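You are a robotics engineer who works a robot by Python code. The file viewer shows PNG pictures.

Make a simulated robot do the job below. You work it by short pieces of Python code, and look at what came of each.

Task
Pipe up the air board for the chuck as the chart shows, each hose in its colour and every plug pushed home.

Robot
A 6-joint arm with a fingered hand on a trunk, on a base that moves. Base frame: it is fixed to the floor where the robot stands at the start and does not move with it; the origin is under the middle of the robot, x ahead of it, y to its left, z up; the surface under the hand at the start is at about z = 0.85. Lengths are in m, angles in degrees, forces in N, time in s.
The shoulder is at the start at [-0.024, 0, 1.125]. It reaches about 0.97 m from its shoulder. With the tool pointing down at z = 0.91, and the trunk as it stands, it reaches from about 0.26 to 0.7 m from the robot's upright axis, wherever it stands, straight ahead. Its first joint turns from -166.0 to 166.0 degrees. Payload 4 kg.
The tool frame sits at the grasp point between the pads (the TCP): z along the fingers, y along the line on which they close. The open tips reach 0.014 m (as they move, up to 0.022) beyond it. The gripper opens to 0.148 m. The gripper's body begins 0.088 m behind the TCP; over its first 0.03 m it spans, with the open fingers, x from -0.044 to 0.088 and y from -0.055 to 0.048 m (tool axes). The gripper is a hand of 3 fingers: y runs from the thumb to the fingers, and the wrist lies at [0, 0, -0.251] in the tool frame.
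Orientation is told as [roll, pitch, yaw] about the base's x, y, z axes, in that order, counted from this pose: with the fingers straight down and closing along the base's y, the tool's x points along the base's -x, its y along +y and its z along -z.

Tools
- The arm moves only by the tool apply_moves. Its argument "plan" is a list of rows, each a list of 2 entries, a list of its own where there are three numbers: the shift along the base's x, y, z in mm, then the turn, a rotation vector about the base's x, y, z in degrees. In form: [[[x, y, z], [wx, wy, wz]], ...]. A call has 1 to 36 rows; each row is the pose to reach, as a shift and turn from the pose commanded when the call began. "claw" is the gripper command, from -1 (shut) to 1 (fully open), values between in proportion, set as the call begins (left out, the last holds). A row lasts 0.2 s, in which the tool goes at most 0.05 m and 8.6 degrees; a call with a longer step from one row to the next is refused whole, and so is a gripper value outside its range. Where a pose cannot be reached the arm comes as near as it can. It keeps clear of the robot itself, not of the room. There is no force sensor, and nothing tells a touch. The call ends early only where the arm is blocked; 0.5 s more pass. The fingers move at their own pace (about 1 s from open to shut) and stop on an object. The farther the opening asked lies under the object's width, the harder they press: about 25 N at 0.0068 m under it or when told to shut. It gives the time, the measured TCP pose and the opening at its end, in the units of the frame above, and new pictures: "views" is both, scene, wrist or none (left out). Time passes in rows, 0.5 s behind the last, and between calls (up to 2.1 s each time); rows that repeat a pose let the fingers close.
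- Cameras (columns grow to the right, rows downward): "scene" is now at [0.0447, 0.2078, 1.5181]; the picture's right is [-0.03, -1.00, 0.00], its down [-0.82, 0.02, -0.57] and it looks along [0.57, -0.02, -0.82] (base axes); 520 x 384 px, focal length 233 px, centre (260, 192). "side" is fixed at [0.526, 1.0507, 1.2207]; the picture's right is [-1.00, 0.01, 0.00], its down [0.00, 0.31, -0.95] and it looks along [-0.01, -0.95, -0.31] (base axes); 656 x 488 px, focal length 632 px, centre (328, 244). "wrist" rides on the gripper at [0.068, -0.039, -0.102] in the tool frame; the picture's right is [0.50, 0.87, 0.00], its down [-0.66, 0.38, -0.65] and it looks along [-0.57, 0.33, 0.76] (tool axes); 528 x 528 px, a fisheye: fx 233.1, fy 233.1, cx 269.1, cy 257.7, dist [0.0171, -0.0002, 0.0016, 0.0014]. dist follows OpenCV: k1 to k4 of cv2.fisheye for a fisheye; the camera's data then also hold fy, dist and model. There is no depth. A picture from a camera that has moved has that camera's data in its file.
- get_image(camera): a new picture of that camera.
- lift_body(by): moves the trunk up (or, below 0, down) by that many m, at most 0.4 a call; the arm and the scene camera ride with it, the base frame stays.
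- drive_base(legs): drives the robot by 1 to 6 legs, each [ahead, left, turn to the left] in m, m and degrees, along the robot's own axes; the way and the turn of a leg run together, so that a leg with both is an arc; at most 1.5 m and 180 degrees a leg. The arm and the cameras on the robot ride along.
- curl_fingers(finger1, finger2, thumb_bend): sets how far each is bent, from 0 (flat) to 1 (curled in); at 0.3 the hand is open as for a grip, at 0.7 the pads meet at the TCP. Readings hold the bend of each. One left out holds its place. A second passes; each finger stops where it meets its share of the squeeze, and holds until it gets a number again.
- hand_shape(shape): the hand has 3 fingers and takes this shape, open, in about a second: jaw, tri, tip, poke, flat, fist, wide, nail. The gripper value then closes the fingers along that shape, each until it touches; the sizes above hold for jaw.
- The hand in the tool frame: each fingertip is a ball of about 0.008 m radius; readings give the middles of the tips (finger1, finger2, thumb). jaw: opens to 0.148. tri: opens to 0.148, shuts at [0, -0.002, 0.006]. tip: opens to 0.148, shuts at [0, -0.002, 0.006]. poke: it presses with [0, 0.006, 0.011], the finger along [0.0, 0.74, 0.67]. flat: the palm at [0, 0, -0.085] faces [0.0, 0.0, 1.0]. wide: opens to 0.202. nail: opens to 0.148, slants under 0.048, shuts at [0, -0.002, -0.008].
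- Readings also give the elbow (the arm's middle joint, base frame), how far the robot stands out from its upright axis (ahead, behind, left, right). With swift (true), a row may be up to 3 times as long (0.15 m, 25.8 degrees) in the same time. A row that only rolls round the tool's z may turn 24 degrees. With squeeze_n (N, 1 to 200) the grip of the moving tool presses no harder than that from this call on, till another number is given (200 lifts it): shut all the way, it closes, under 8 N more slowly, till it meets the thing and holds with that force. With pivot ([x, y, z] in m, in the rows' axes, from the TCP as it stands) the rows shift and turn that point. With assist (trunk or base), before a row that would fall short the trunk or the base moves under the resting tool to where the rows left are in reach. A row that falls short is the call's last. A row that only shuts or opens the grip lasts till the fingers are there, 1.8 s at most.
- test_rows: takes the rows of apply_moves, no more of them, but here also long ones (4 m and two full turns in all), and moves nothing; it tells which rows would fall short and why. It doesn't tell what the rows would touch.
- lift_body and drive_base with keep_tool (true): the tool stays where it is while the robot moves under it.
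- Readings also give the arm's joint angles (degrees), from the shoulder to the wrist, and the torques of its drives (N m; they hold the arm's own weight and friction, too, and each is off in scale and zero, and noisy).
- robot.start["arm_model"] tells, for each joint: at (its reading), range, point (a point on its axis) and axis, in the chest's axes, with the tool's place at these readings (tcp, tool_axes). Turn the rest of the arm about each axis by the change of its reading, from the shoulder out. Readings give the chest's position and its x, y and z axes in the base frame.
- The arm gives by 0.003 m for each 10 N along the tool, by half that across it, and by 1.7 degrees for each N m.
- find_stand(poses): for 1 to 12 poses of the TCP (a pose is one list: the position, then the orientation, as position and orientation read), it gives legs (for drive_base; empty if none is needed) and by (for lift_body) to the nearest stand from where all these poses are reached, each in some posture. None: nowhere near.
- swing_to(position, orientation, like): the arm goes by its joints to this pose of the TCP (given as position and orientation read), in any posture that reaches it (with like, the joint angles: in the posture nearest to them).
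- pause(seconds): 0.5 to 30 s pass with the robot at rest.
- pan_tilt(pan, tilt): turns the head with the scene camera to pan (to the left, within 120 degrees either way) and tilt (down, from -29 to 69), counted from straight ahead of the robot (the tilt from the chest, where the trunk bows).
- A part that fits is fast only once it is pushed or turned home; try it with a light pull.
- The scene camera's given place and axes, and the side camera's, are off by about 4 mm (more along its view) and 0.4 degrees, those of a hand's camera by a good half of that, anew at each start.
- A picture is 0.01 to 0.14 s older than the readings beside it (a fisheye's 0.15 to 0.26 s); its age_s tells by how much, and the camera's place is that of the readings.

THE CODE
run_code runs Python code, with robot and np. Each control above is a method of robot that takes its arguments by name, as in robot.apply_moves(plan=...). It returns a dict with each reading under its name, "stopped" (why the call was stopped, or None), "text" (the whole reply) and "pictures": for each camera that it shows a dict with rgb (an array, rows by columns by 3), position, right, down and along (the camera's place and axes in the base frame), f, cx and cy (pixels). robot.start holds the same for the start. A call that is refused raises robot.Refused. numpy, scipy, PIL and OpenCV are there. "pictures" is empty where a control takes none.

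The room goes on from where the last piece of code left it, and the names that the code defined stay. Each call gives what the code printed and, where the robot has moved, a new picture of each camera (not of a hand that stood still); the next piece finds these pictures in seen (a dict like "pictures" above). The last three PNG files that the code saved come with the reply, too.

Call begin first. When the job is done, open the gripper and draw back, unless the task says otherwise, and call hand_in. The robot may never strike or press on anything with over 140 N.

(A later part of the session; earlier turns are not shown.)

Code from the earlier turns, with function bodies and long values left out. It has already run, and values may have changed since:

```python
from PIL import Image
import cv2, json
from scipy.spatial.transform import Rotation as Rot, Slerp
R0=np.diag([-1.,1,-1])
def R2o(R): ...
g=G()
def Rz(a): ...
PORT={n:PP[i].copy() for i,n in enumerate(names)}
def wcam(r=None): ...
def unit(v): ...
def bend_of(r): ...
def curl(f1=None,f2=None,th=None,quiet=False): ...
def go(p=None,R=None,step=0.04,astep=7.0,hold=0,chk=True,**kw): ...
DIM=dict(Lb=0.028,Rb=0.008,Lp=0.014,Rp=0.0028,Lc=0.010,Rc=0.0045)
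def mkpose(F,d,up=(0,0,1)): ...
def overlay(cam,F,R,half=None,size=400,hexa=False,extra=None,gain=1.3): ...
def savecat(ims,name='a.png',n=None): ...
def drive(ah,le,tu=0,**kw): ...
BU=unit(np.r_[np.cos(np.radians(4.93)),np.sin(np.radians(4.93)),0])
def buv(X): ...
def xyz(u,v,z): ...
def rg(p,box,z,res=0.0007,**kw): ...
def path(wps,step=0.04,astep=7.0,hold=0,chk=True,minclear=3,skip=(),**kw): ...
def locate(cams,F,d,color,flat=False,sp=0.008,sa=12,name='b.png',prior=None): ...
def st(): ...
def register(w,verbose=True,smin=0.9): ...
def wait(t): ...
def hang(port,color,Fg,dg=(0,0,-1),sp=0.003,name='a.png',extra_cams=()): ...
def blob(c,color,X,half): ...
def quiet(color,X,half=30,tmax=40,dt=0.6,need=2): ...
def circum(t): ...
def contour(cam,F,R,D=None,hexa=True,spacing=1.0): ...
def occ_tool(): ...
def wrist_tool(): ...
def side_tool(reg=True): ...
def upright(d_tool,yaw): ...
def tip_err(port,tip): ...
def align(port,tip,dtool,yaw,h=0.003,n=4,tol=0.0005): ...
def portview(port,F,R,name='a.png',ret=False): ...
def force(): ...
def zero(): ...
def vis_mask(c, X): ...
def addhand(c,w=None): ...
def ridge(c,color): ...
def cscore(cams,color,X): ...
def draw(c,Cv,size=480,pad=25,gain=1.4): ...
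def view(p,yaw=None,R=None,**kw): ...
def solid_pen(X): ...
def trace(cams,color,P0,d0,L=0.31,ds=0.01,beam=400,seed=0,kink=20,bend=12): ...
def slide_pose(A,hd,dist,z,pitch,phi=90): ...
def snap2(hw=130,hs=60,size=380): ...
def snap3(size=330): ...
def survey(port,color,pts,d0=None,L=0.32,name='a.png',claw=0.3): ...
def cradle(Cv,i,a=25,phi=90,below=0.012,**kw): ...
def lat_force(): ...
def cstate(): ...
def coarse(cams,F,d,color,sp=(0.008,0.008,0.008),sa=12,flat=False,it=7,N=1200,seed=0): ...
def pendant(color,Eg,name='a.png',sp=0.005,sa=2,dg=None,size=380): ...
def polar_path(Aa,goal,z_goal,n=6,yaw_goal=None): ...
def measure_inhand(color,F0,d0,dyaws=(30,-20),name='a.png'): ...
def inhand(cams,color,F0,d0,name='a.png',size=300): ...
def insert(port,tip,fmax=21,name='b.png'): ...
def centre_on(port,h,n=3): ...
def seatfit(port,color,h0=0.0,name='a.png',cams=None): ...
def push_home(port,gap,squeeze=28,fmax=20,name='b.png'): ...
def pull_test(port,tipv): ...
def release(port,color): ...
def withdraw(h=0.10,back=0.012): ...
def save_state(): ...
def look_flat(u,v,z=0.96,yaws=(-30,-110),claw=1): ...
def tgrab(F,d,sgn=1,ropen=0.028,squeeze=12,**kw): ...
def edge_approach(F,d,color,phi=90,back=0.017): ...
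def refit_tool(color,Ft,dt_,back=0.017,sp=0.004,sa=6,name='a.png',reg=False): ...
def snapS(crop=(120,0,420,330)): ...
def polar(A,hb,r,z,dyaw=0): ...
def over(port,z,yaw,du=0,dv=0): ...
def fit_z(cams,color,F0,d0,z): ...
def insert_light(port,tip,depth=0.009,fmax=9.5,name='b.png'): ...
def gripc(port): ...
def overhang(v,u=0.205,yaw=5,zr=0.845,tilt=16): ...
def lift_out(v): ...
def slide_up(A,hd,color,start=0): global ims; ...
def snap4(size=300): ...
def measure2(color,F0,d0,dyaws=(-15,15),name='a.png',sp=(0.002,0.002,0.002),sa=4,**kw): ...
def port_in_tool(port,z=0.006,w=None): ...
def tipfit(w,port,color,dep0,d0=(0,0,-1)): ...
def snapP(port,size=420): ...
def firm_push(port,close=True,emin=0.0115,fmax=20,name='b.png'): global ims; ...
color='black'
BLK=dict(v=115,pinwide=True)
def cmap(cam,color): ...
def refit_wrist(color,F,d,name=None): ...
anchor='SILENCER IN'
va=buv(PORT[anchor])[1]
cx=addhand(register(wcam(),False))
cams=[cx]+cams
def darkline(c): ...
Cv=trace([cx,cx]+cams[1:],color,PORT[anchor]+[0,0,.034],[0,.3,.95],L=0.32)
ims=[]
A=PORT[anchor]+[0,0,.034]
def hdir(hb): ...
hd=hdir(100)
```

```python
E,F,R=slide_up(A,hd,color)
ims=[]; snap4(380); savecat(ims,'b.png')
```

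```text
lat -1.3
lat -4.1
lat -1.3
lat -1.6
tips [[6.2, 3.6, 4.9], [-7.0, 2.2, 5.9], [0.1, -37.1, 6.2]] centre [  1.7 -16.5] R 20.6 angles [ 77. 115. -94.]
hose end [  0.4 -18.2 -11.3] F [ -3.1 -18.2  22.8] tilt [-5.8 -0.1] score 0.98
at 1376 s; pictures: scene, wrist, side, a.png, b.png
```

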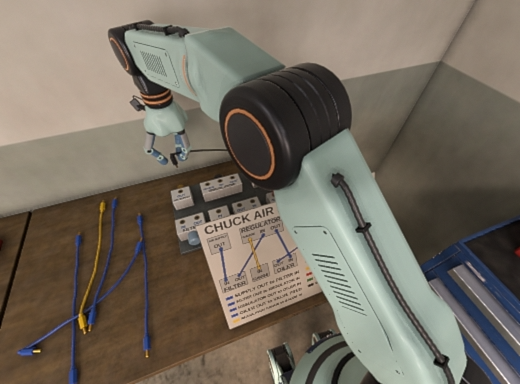

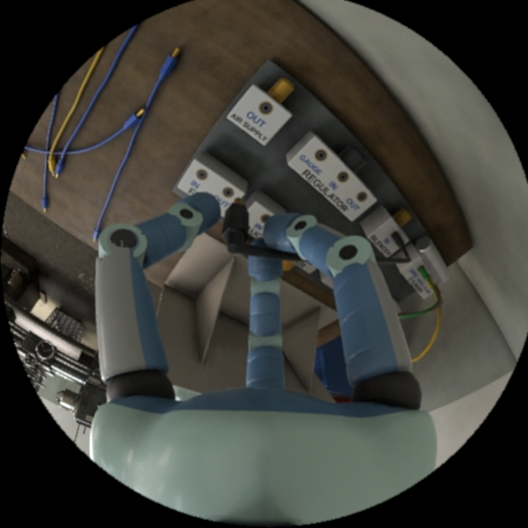

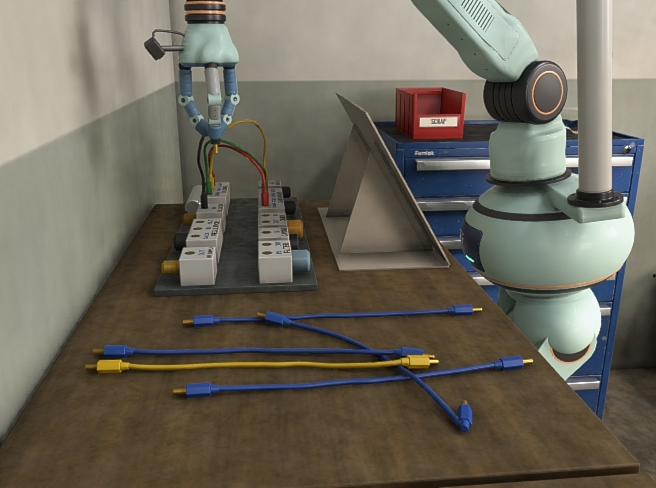

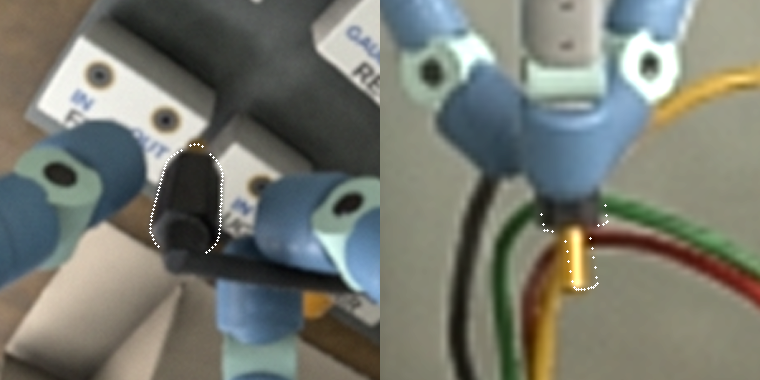

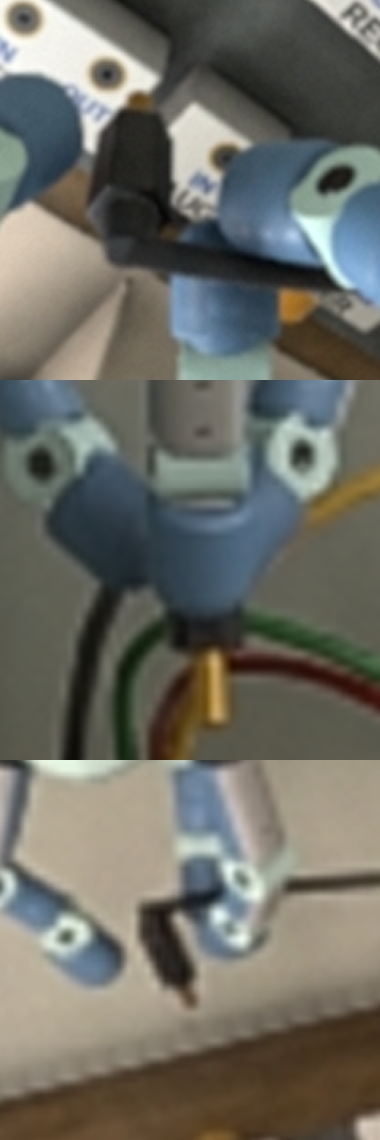

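```python
up_dir=unit(g.p-A); ims=[]; zero()
go(g.p+0.006*up_dir,step=0.003,hold=1,squeeze_n=8,quiet=True,chk=False); print('lat %.1f'%lat_force())
curl(bend_of(.009),bend_of(.009),bend_of(.030),quiet=True); cstate(); snap4()
go(g.p+0.005*up_dir,step=0.002,hold=2,quiet=True,chk=False); print('lat %.1f'%lat_force()); wait(1); snap4(); cstate()
E,F,R=pendant(color,[0.001,-.009,-.011],sp=0.003,sa=3)
savecat(ims,'b.png')
```

```text
lat -0.8
tips [[7.4, 5.7, 5.0], [-9.0, 5.5, 5.2], [0.6, -30.4, 5.9]] centre [ -0.6 -11.5] R 19.0 angles [ 65. 116. -86.]
lat -0.2
tips [[9.5, 5.2, 6.2], [-9.0, 5.5, 5.2], [0.6, -30.4, 5.9]] centre [ -0.  -11.3] R 19.1 angles [ 60. 118. -88.]
hose end [-0.4 -9.  -7.9] F [-1.2 -8.5 26.4] tilt [-1.3  0.7] score 0.93
at 1380 s; pictures: scene, wrist, side, a.png, b.png
```

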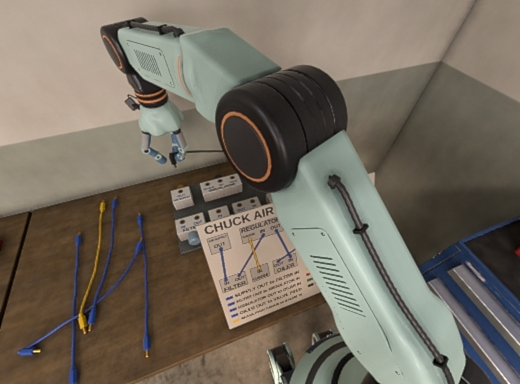

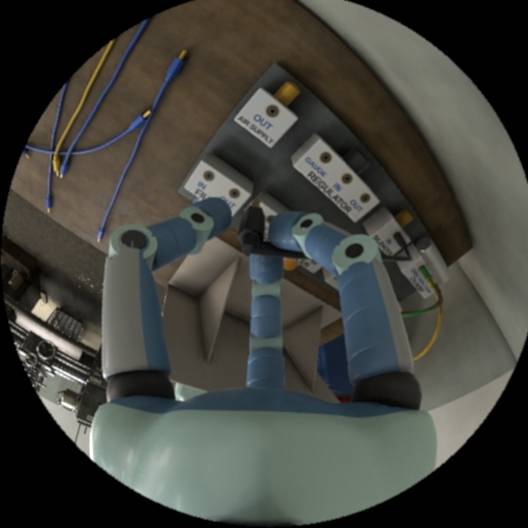

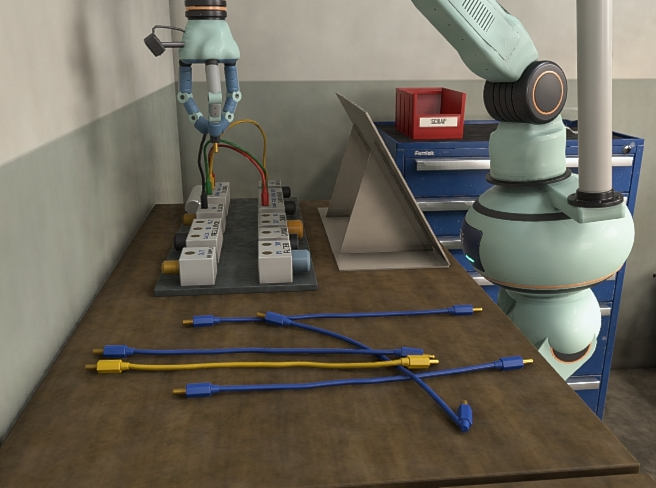

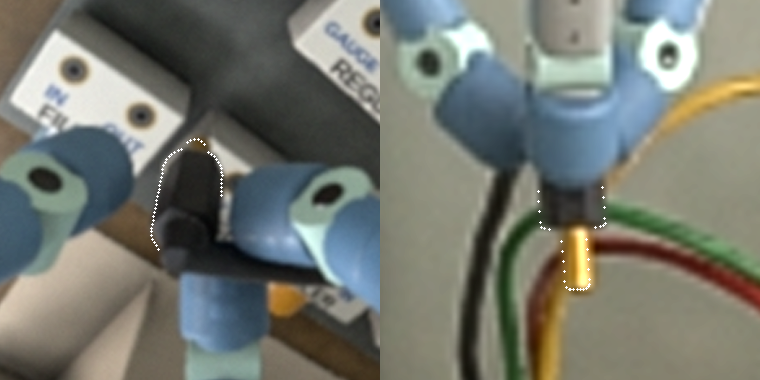

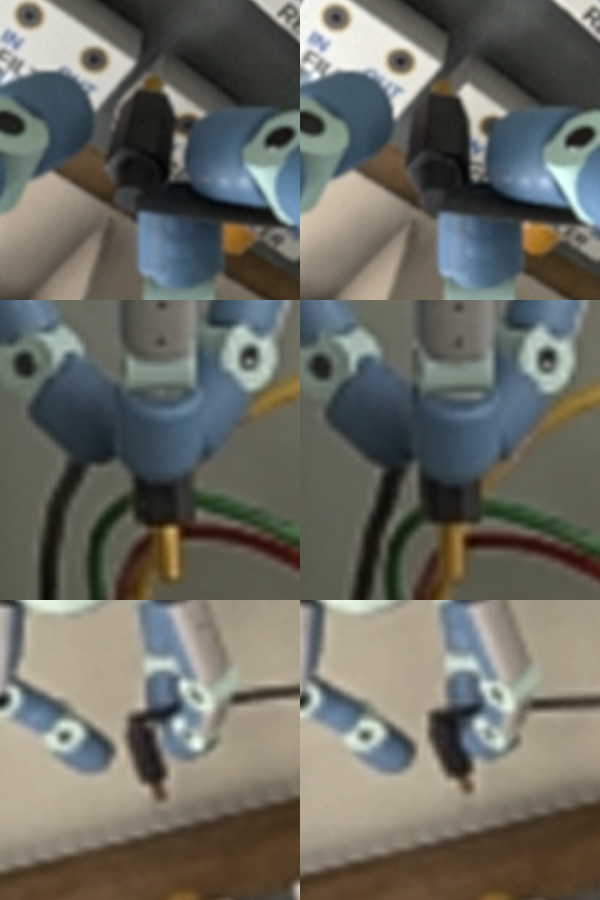

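```python
def pitch_by(deg,piv=(0,0.012,-0.009)):
    ax=g.R[:,0]; Rn=Rot.from_rotvec(ax*np.radians(deg)).as_matrix()@g.R; C=g.p+g.R@np.array(piv)
    return C-Rn@np.array(piv),Rn
p_,R_=pitch_by(8); sgn=1 if R_[:,2]@hd<0 else -1; print(sgn)
go(*pitch_by(8*sgn),step=0.002,astep=2,hold=3,quiet=True,chk=False); wait(1); ims=[]; snap4(); cstate(); print('lat %.1f'%lat_force())
E,F,R=pendant(color,[0.0,-.009,-.010],sp=0.003,sa=5)
savecat(ims,'b.png')
```

```text
-1
tips [[9.5, 5.2, 6.2], [-9.0, 5.5, 5.2], [0.6, -30.4, 5.9]] centre [ -0.  -11.3] R 19.1 angles [ 60. 118. -88.]
lat -0.3
hose end [  1.3  -9.1 -11.1] F [ -0.4 -12.9  22.9] tilt [-2.9 -6.3] score 1.07
at 1385 s; pictures: scene, wrist, side, a.png, b.png
```

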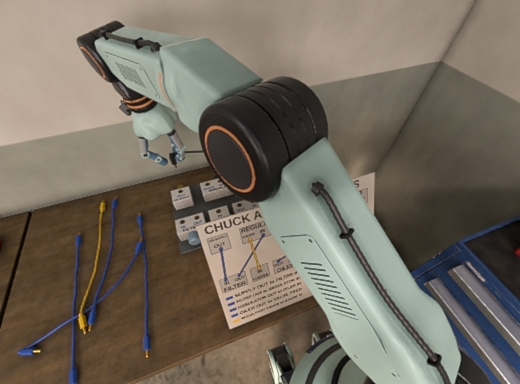

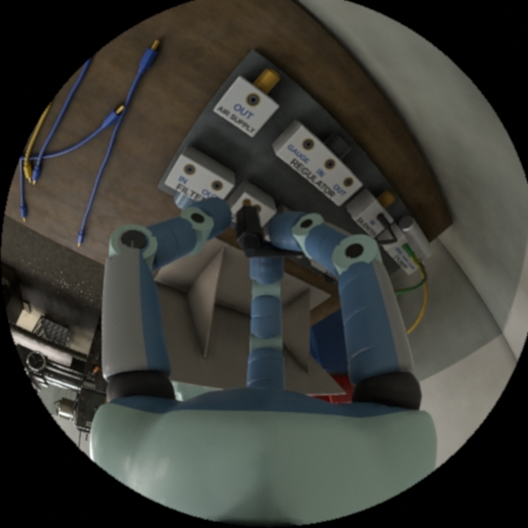

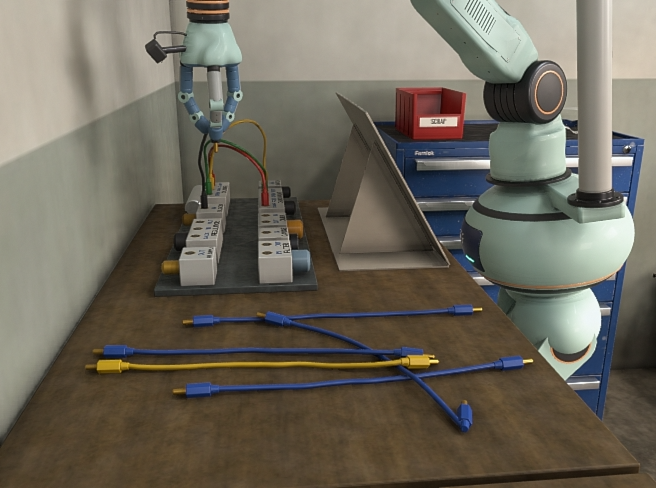

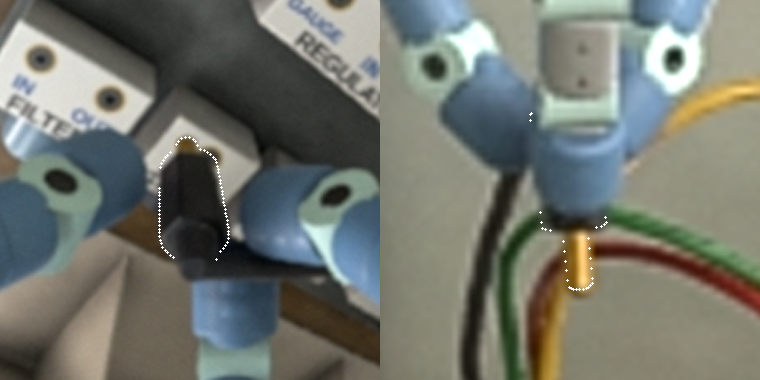

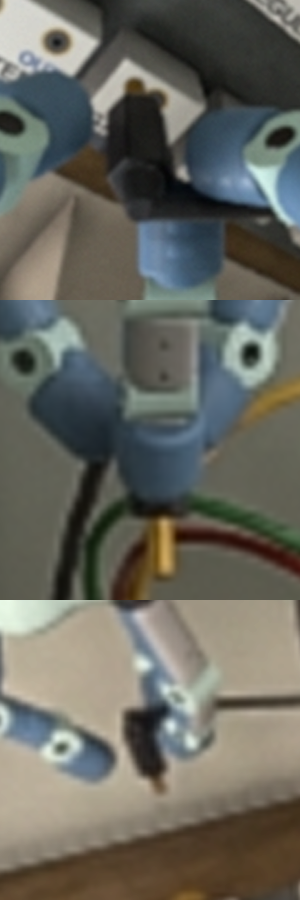

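```python
ims=[]
go(g.p+0.002*up_dir,step=0.002,hold=2,quiet=True,chk=False)
curl(None,None,bend_of(.020),quiet=True); cstate()
curl(None,None,bend_of(.013),quiet=True); wait(0.5); cstate(); snap4(); print('lat %.1f'%lat_force())
Rup=slide_pose(A,hd,.2,1.1,89.9)[1]
for d_,z_ in [(0.23,1.10),(0.17,1.115)]:
    p=A+hd*d_; p[2]=z_
    go(p,Rup,step=0.006,astep=2,quiet=True,hold=1); cstate(); snap4()
savecat(ims,'b.png')
E,F,R=pendant(color,[0.0,-0.002,-.011],sp=0.003,sa=6)
```

```text
tips [[9.5, 5.2, 6.2], [-9.0, 5.5, 5.2], [0.4, -21.8, 6.3]] centre [ 0.1 -6.7] R 15.2 angles [ 51. 127. -89.]
tips [[9.6, 4.0, 6.6], [-11.7, 7.0, 8.3], [0.3, -14.8, 5.8]] centre [-2.1 -1.9] R 13.1 angles [ 27. 137. -79.]
lat -0.2
tips [[9.5, 5.9, 6.6], [-12.5, 7.5, 7.8], [0.4, -14.0, 6.1]] centre [-2.  -0.8] R 13.4 angles [ 30. 141. -79.]
tips [[9.5, 5.9, 6.6], [-12.4, 8.3, 7.9], [0.4, -14.0, 6.1]] centre [-2.3 -0.7] R 13.5 angles [ 29. 138. -78.]
hose end [ -5.1  -0.2 -10.6] F [-2.6  1.4 23.6] tilt [4.1 2.7] score 1.07
at 1392 s; pictures: scene, wrist, side, b.png, a.png
```

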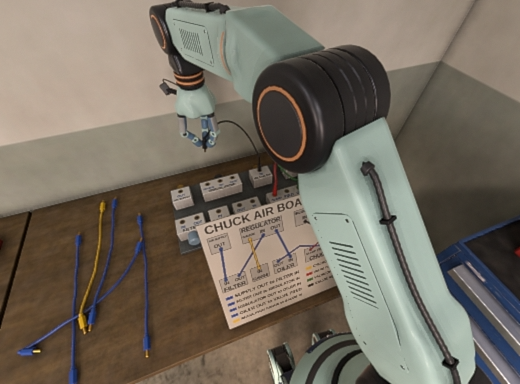

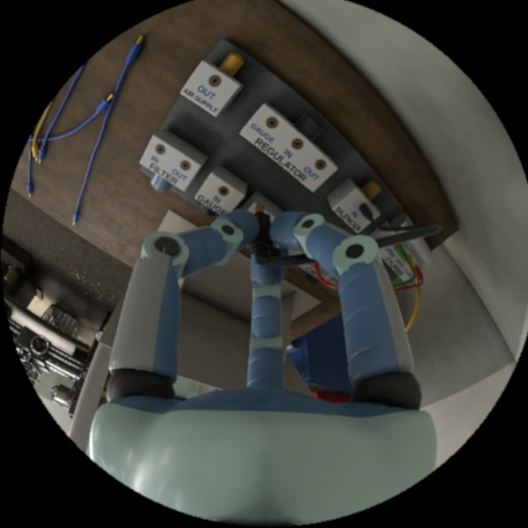

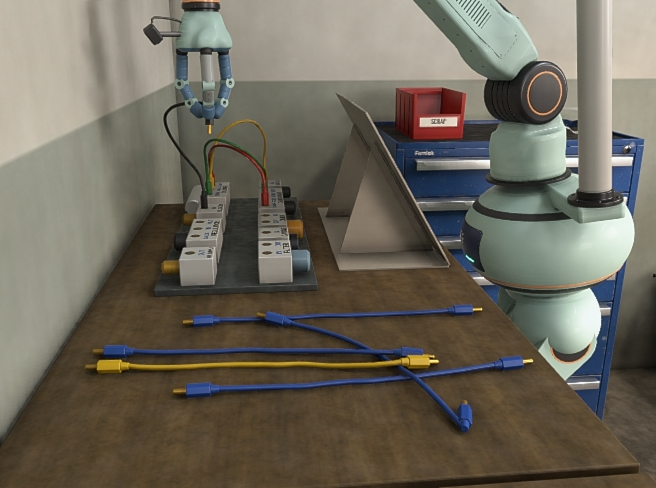

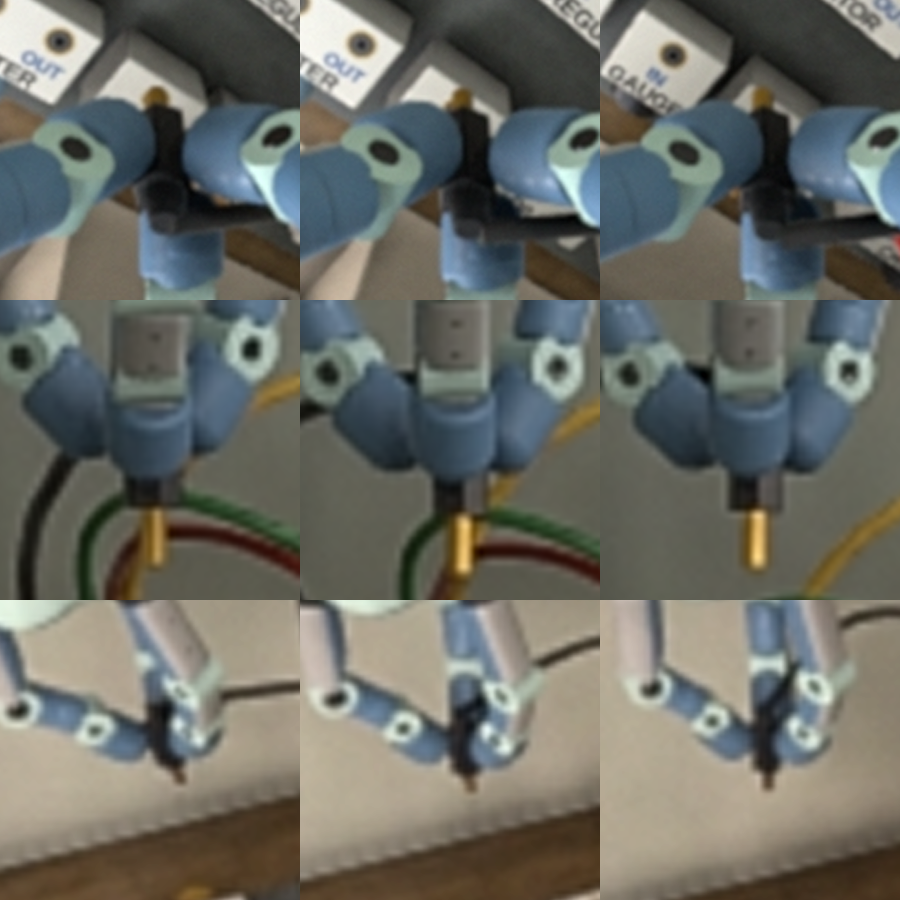

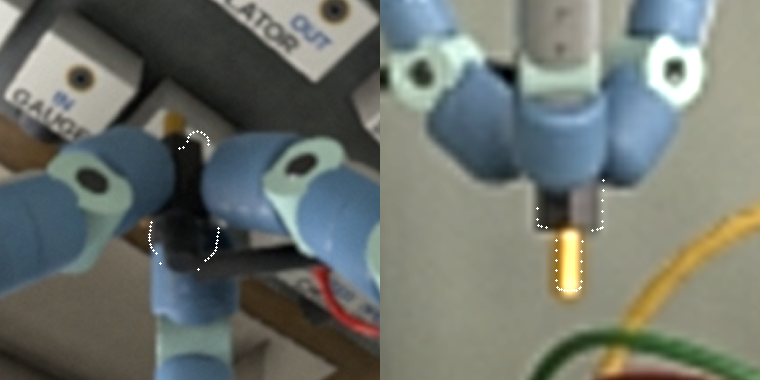

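```python
dest='VALVE VENT'; Pd=PORT[dest]; ims=[]
wps=[polar(A,h,r,z) for h,r,z in [(115,.155,1.125),(135,.14,1.135),(155,.135,1.135),(175,.135,1.135),(195,.145,1.13),(210,.165,1.12)]]
path(wps,step=0.006,astep=3,quiet=True); cstate(); snap2(size=340,hs=80,hw=200)
for z_ in (1.10,1.04,0.99):
    path([over(dest,z_,-32,-0.025,0.012)],step=0.005,astep=3,quiet=True,hold=1); cstate(); snap2(size=340,hs=80,hw=200)
savecat(ims,'b.png')
```

```text
tips [[9.5, 5.9, 6.6], [-12.4, 8.3, 7.9], [0.4, -14.0, 6.1]] centre [-2.3 -0.7] R 13.5 angles [ 29. 138. -78.]
tips [[9.5, 5.9, 6.6], [-12.4, 8.3, 7.9], [0.4, -14.0, 6.1]] centre [-2.3 -0.7] R 13.5 angles [ 29. 138. -78.]
tips [[9.5, 5.9, 6.6], [-12.4, 8.3, 7.9], [0.4, -14.0, 6.1]] centre [-2.3 -0.7] R 13.5 angles [ 29. 138. -78.]
tips [[9.5, 5.9, 6.6], [-12.4, 8.3, 7.9], [0.4, -14.0, 6.1]] centre [-2.3 -0.7] R 13.5 angles [ 29. 138. -78.]
at 1411 s; pictures: scene, wrist, side, b.png
```

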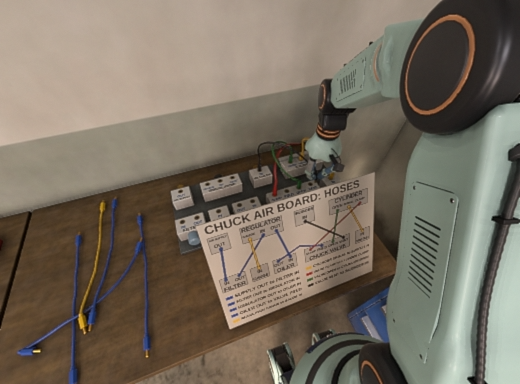

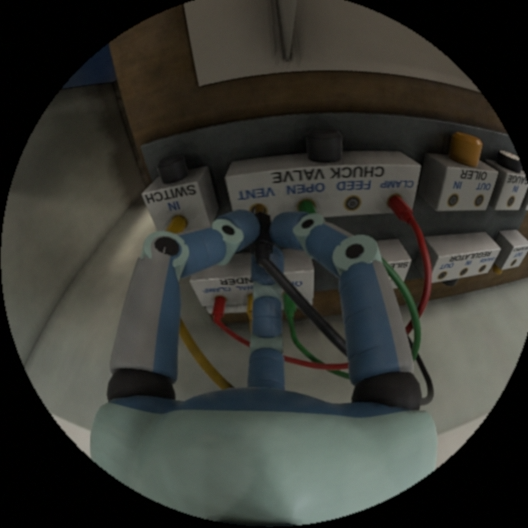

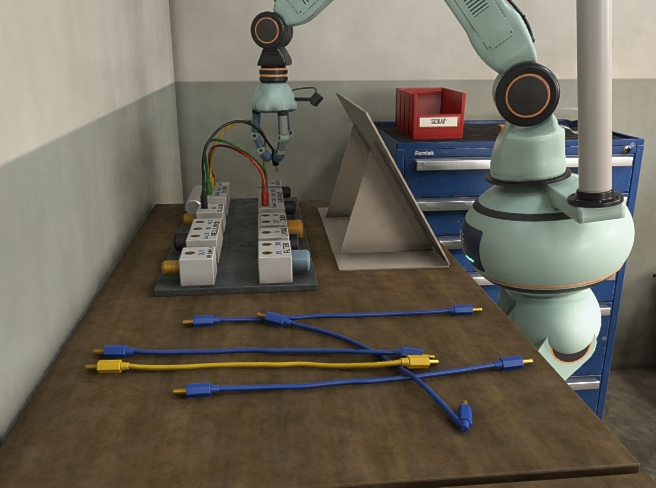

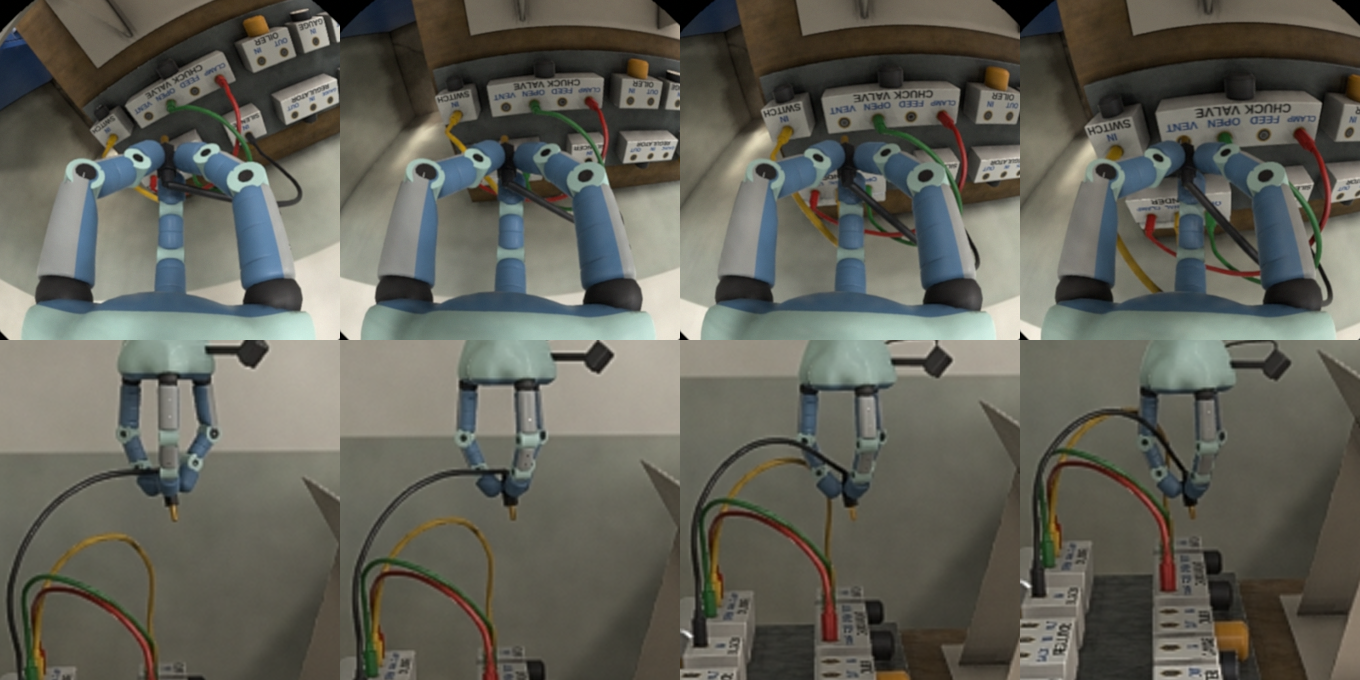

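```python
path([over(dest,0.985,-32,-0.03,0.022)],step=0.004,quiet=True,hold=3)
Fi,Ri=measure2(color,[-0.002,-0.003,0.0245],[0.03,-0.14,1],dyaws=(-20,15),sa=5); cstate()
```

```text
fit F [-0.0015 -0.0041  0.0253] d [ 0.0596 -0.1139  0.9917] n [15, 17, 21, 20, 17, 22] med px 0.25 
in hand F [-1.5 -4.1 25.3] tip [-0.6 -5.8 39.8] tilt xy [ 3.4 -6.5]
tips [[9.5, 5.9, 6.6], [-12.4, 8.3, 7.9], [0.4, -14.0, 6.1]] centre [-2.3 -0.7] R 13.5 angles [ 29. 138. -78.]
at 1420 s; pictures: scene, wrist, side, a.png
```

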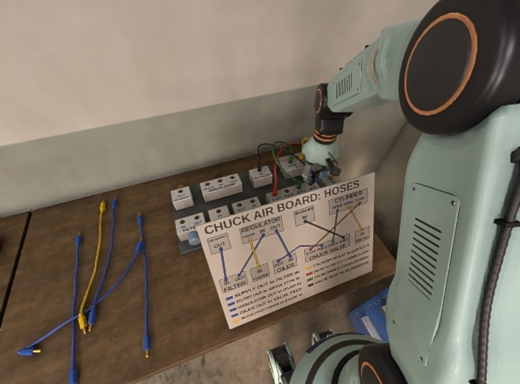

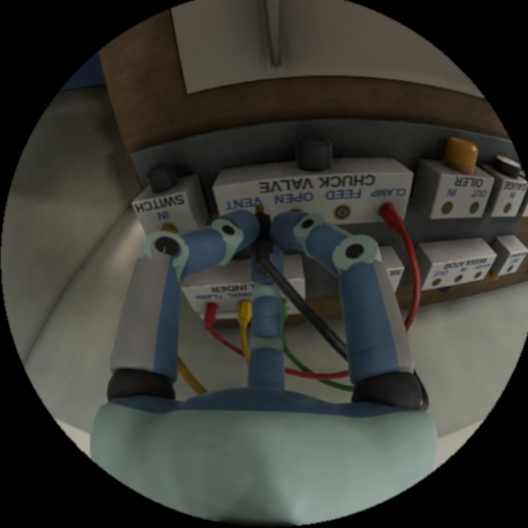

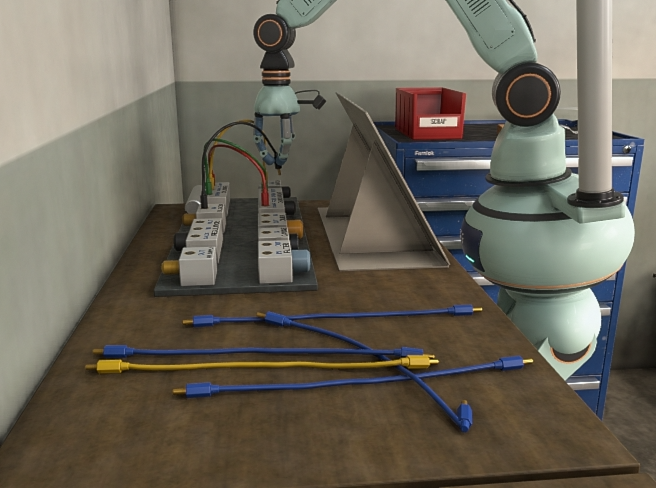

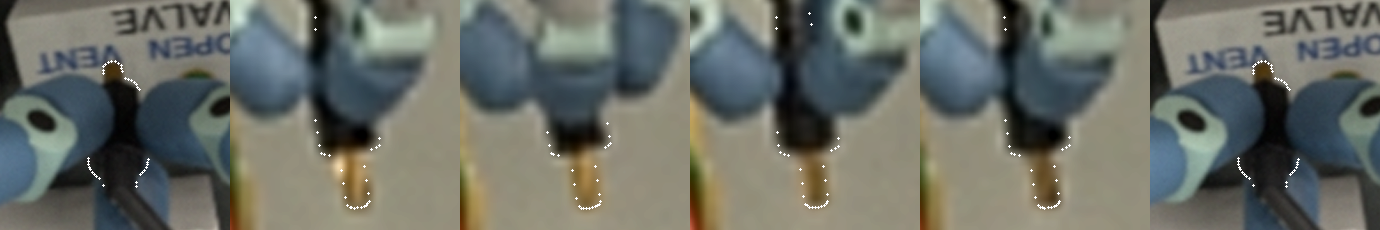

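```python
dt=Ri[:,0].copy(); tip=Fi+DIM['Lp']*dt
R=upright(dt,-30); go(Pd+xyz(-0.022,0.012,0.012)-R@tip,R,step=0.004,astep=2,quiet=True,hold=1,minclear=0)
go(Pd+xyz(0,0,0.010)-R@tip,R,step=0.003,quiet=True,hold=1,minclear=-2)
align(dest,tip,dt,-30); print(g.nreg,g.regnames)
portview(dest,Fi,Ri,name='b.png'); cstate()
```

```text
tip err uvz [ 0.7 -0.   3.1]
tip err uvz [-0.1  0.1  2.1]
3 ['OILER OUT', 'OILER IN', 'VALVE FEED']
tips [[9.5, 5.9, 6.6], [-12.4, 8.3, 7.9], [0.2, -13.6, 6.0]] centre [-2.3 -0.5] R 13.4 angles [ 28. 139. -79.]
at 1426 s; pictures: scene, wrist, side, b.png
```

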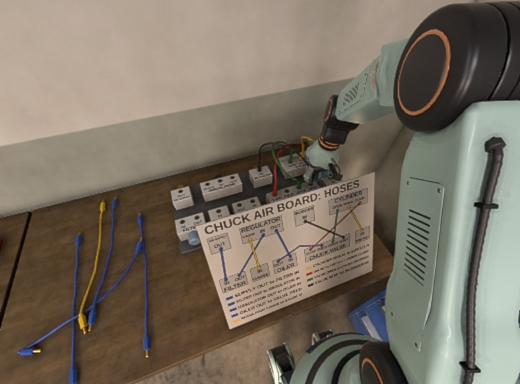

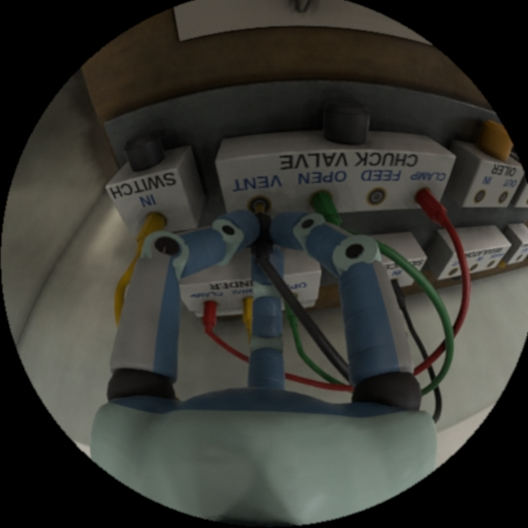

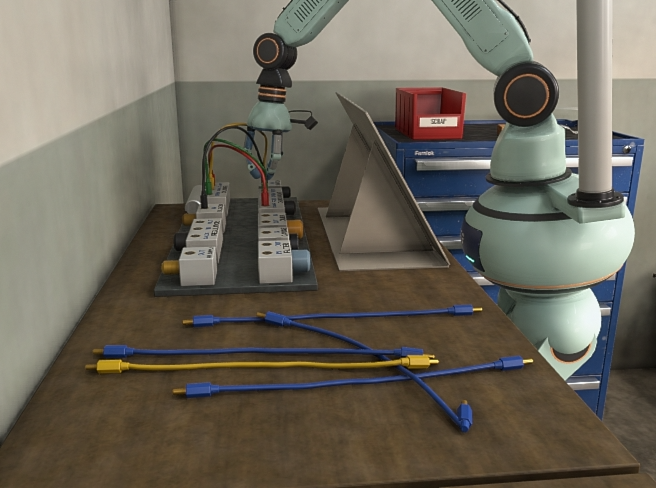

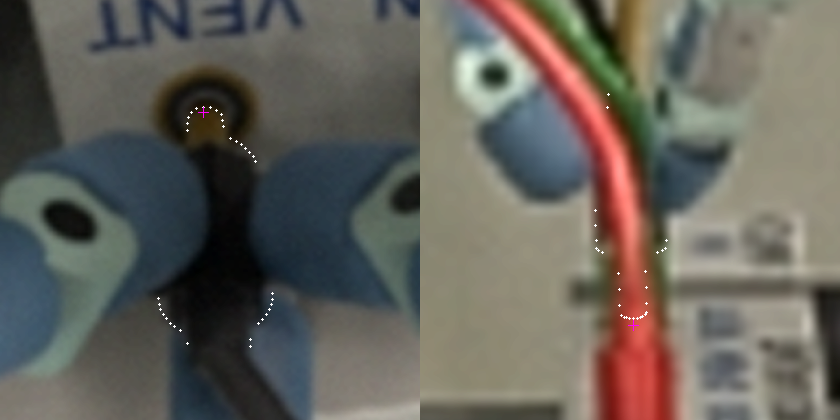

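```python
dep=insert_light(dest,tip,depth=0.006,fmax=8)
w=register(wcam(),False); X=PORT[dest]; print((buv(gripc(dest))*1000).round(1))
savecat([overlay(w,*mkpose(X+[0,0,h],[0,0,-1]),size=450,gain=2.4,extra=[X]) for h in (0.008,0.0105,0.013)],'a.png')
```

```text
-0.8/1N(0.5,-0.9) 1.5/1N(0.9,0.3) 2.6/1N(0.5,0.1) 3.1/4N(-1.0,-0.3) 4.4/5N(-0.9,-0.7) 6.8/7N(-0.3,-0.5)
tips [[9.5, 5.9, 6.6], [-12.4, 8.3, 7.9], [0.3, -13.2, 5.4]] centre [-2.3 -0.2] R 13.2 angles [ 27. 140. -79.]
[ 0.3  1.  27.5]
at 1430 s; pictures: scene, wrist, side, b.png, a.png
```

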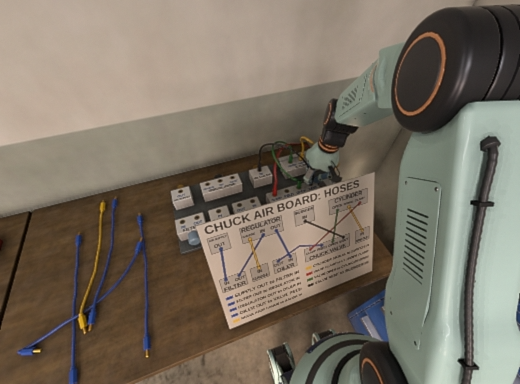

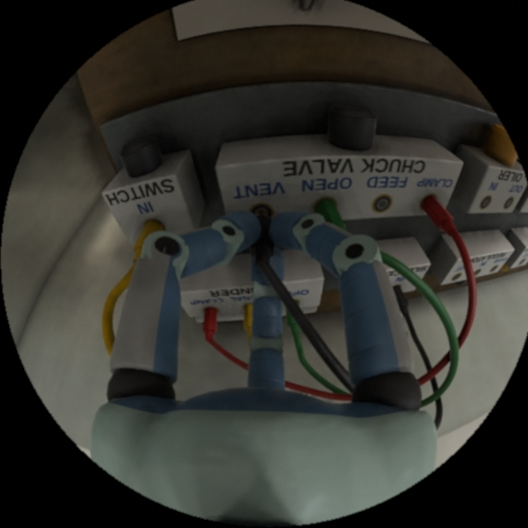

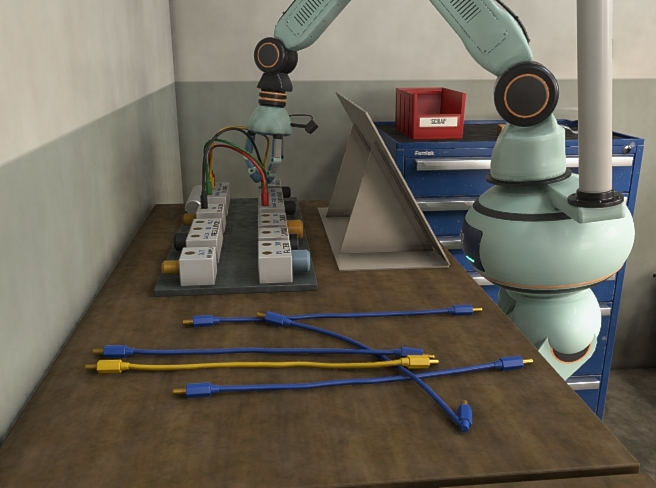

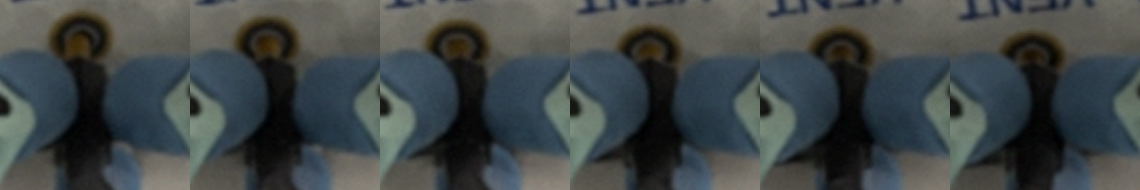

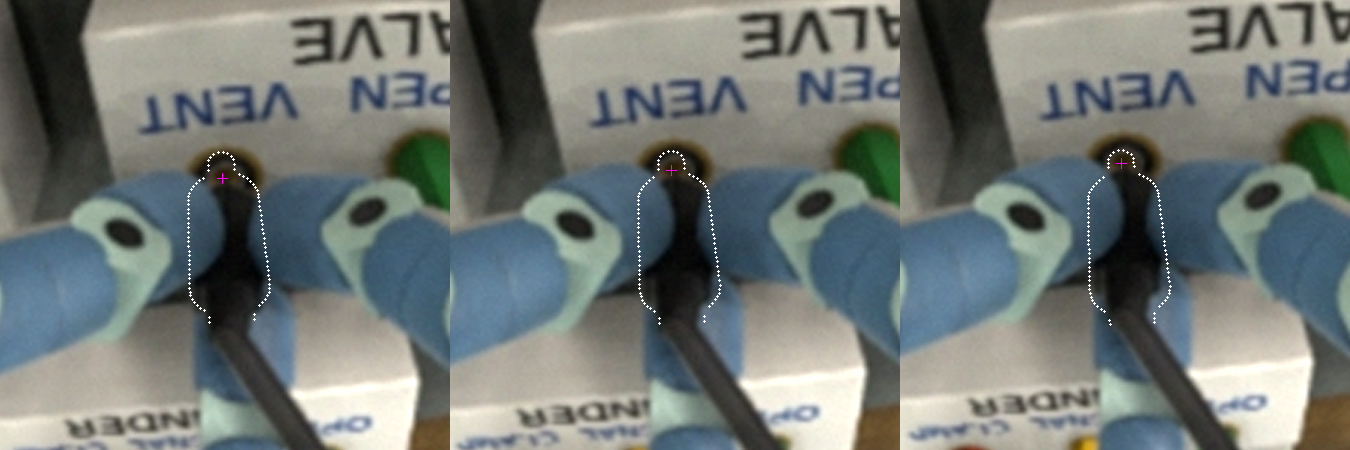

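```python
go(g.p+[0,0,0.0015],hold=0,quiet=True,chk=False)
tipv=firm_push(dest)
```

```text
tips [[5.7, 3.1, 4.7], [-12.2, 7.9, 6.4], [-0.8, -12.3, 4.3]] centre [-5.1 -1.4] R 11.7 angles [ 23. 127. -68.]
[ 1.5 -1.7 27.2] -0 N
[ 0.1 -0.2 27.5] 1 N
26.8/5N(0.8,0.7) 25.9/6N(-0.2,-0.5) 24.3/8N(-0.2,-0.1) 22.2/11N(0.2,-0.4) 21.0/14N(-0.1,0.6) 20.6/16N(0.1,1.5) 18.2/13N(0.7,0.8) 16.6/13N(1.6,0.2) 16.3/17N(0.7,0.5) 15.7/19N(0.6,0.5) 16.1/22N(0.2,-0.3)
tips [[4.3, 5.0, 2.6], [-11.4, 9.8, 6.6], [-0.1, -8.9, 3.2]] centre [-5.7  0.5] R 10.9 angles [ 24. 122. -59.]
at 1441 s; pictures: scene, wrist, side, b.png
```

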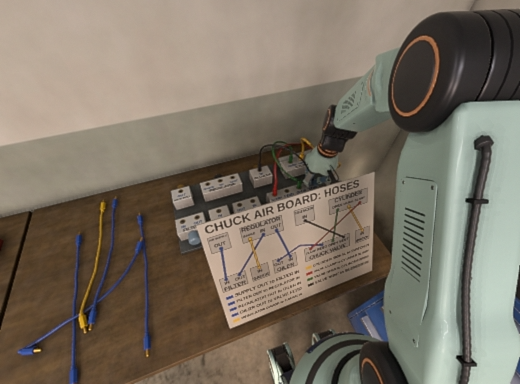

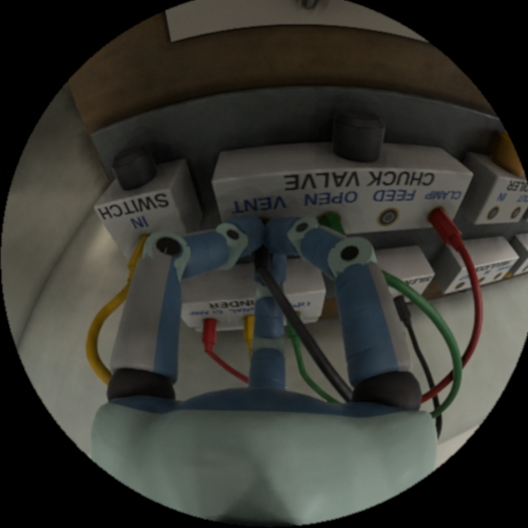

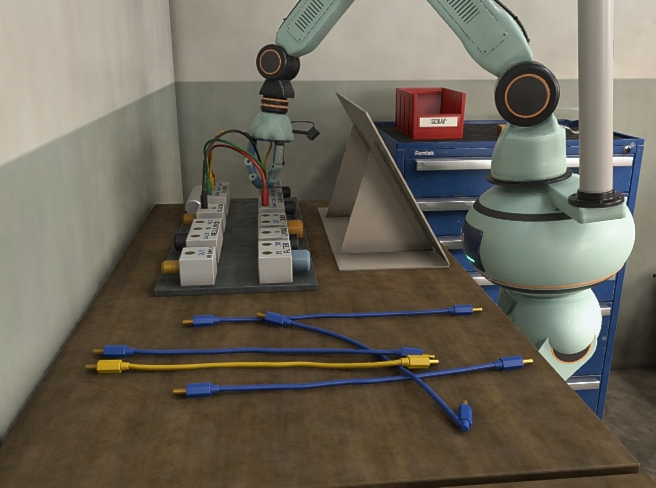

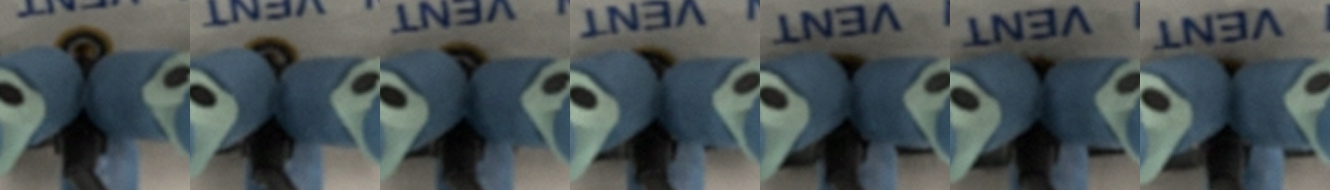

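```python
pull_test(dest,tipv)
gap=release(dest,color); ims=[]
go(g.p+[0,0,0.03],step=0.006,quiet=True,chk=False)
go(g.p+xyz(-0.015,0.003,0.04),step=0.008,quiet=True,chk=False)
go(g.p+xyz(-0.008,0,0.10),step=0.015,quiet=True,chk=False); wait(1); save_state()
c1=view(xyz(0.60,-0.30,1.15),-100); c2=view(xyz(0.68,-0.36,1.16),-30); c3=view(xyz(0.68,-0.24,1.16),-170)
savecat([np.clip(c['rgb']*1.5,0,255).astype(np.uint8)[:330,50:480] for c in (c1,c2,c3)],'b.png')
```

```text
pull and re-press 16.2/13N 16.1/6N 15.5/-1N 15.5/1N 15.4/-2N 15.2/-3N 14.9/-6N 15.3/-1N 15.2/4N 15.0/9N 15.6/13N
VALVE VENT gap -0.9 mm tilt [-0.3  1.2]
at 1465 s; pictures: scene, wrist, side, a.png, b.png
```

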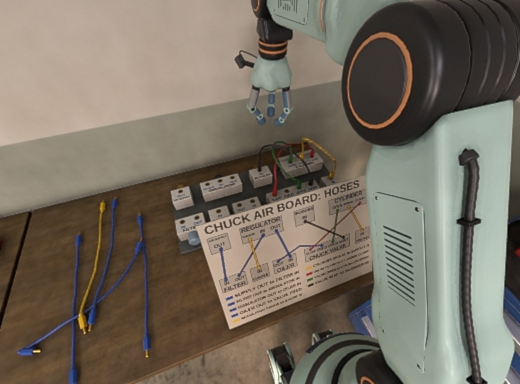

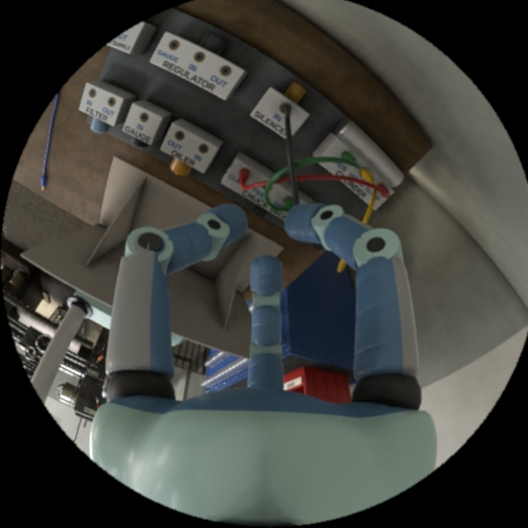

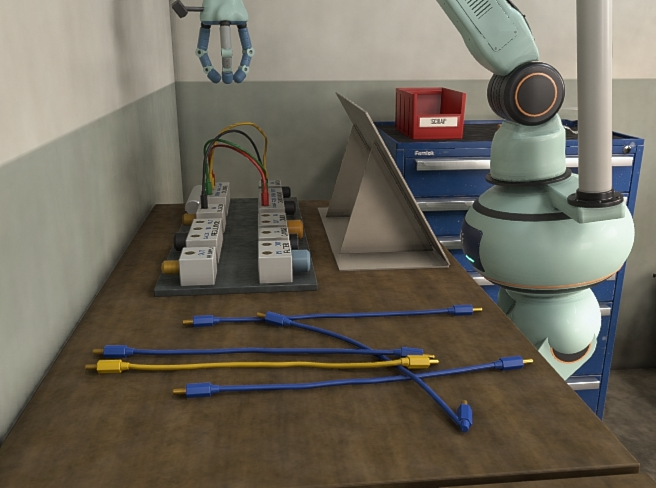

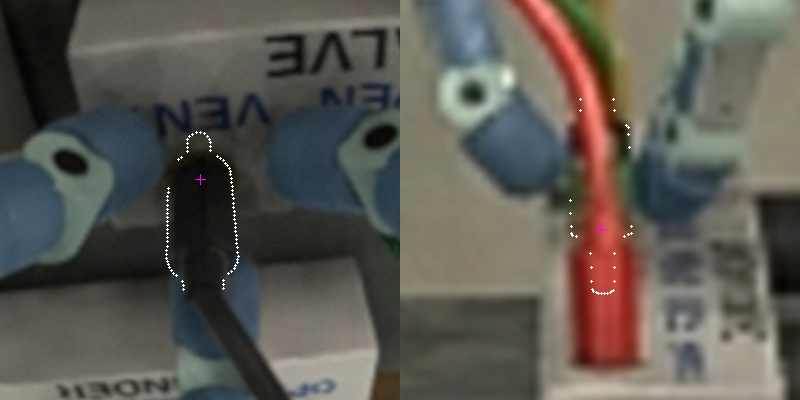

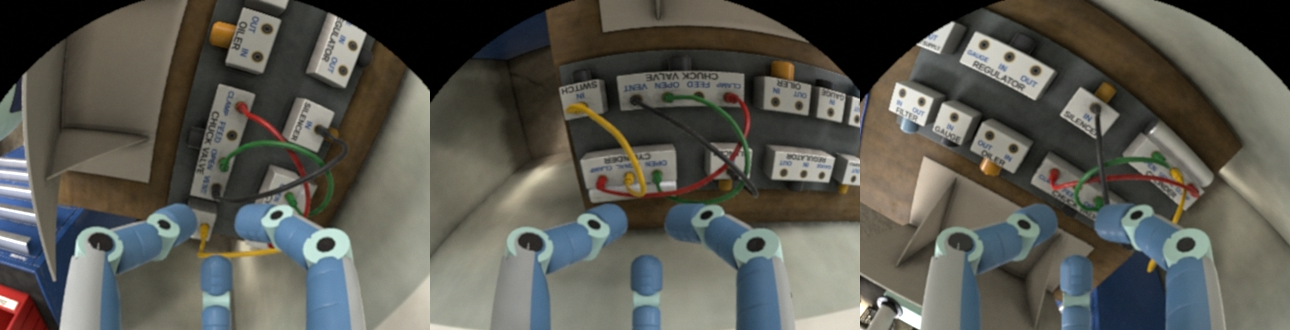

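```python
color='blue'; BLK['pinwide']=True
go(xyz(0.62,0.0,1.17),Rz(-120)@R0,quiet=True); go(xyz(0.52,0.25,1.10),Rz(-60)@R0,quiet=True,claw=0.5)
drive(-0.092,-0.065); print(buv(g.p))
c0=view(xyz(0.42,0.22,1.05),-60)
a=rg(c0,(0.27,0.87,0.05,0.52),0.856); (a if isinstance(a,Image.Image) else Image.fromarray(a)).save('a.png')
cams=look_flat(0.33,0.22,claw=0.5)
Fp,Rp=locate(cams,xyz(0.327,0.199,.858),-BU,color,flat=True); print(buv(Rp[:,0]))
```

```text
base [0.0605, -0.2739, -0.2] chest [0.0032, -0.2749, 1.1289] tcp [0.4064, 0.2298, 1.1019] None
[0.4246 0.194  1.1019]
fit F [0.3103 0.2272 0.858 ] d [-0.9982 -0.0594  0.0012] n [107, 110] med px 0.39 
  coarse score 1.68 uv [0.3287 0.1997 0.858 ]
[-0.9996  0.0266  0.0012]
at 1477 s; pictures: scene, wrist, side, a.png, b.png
```

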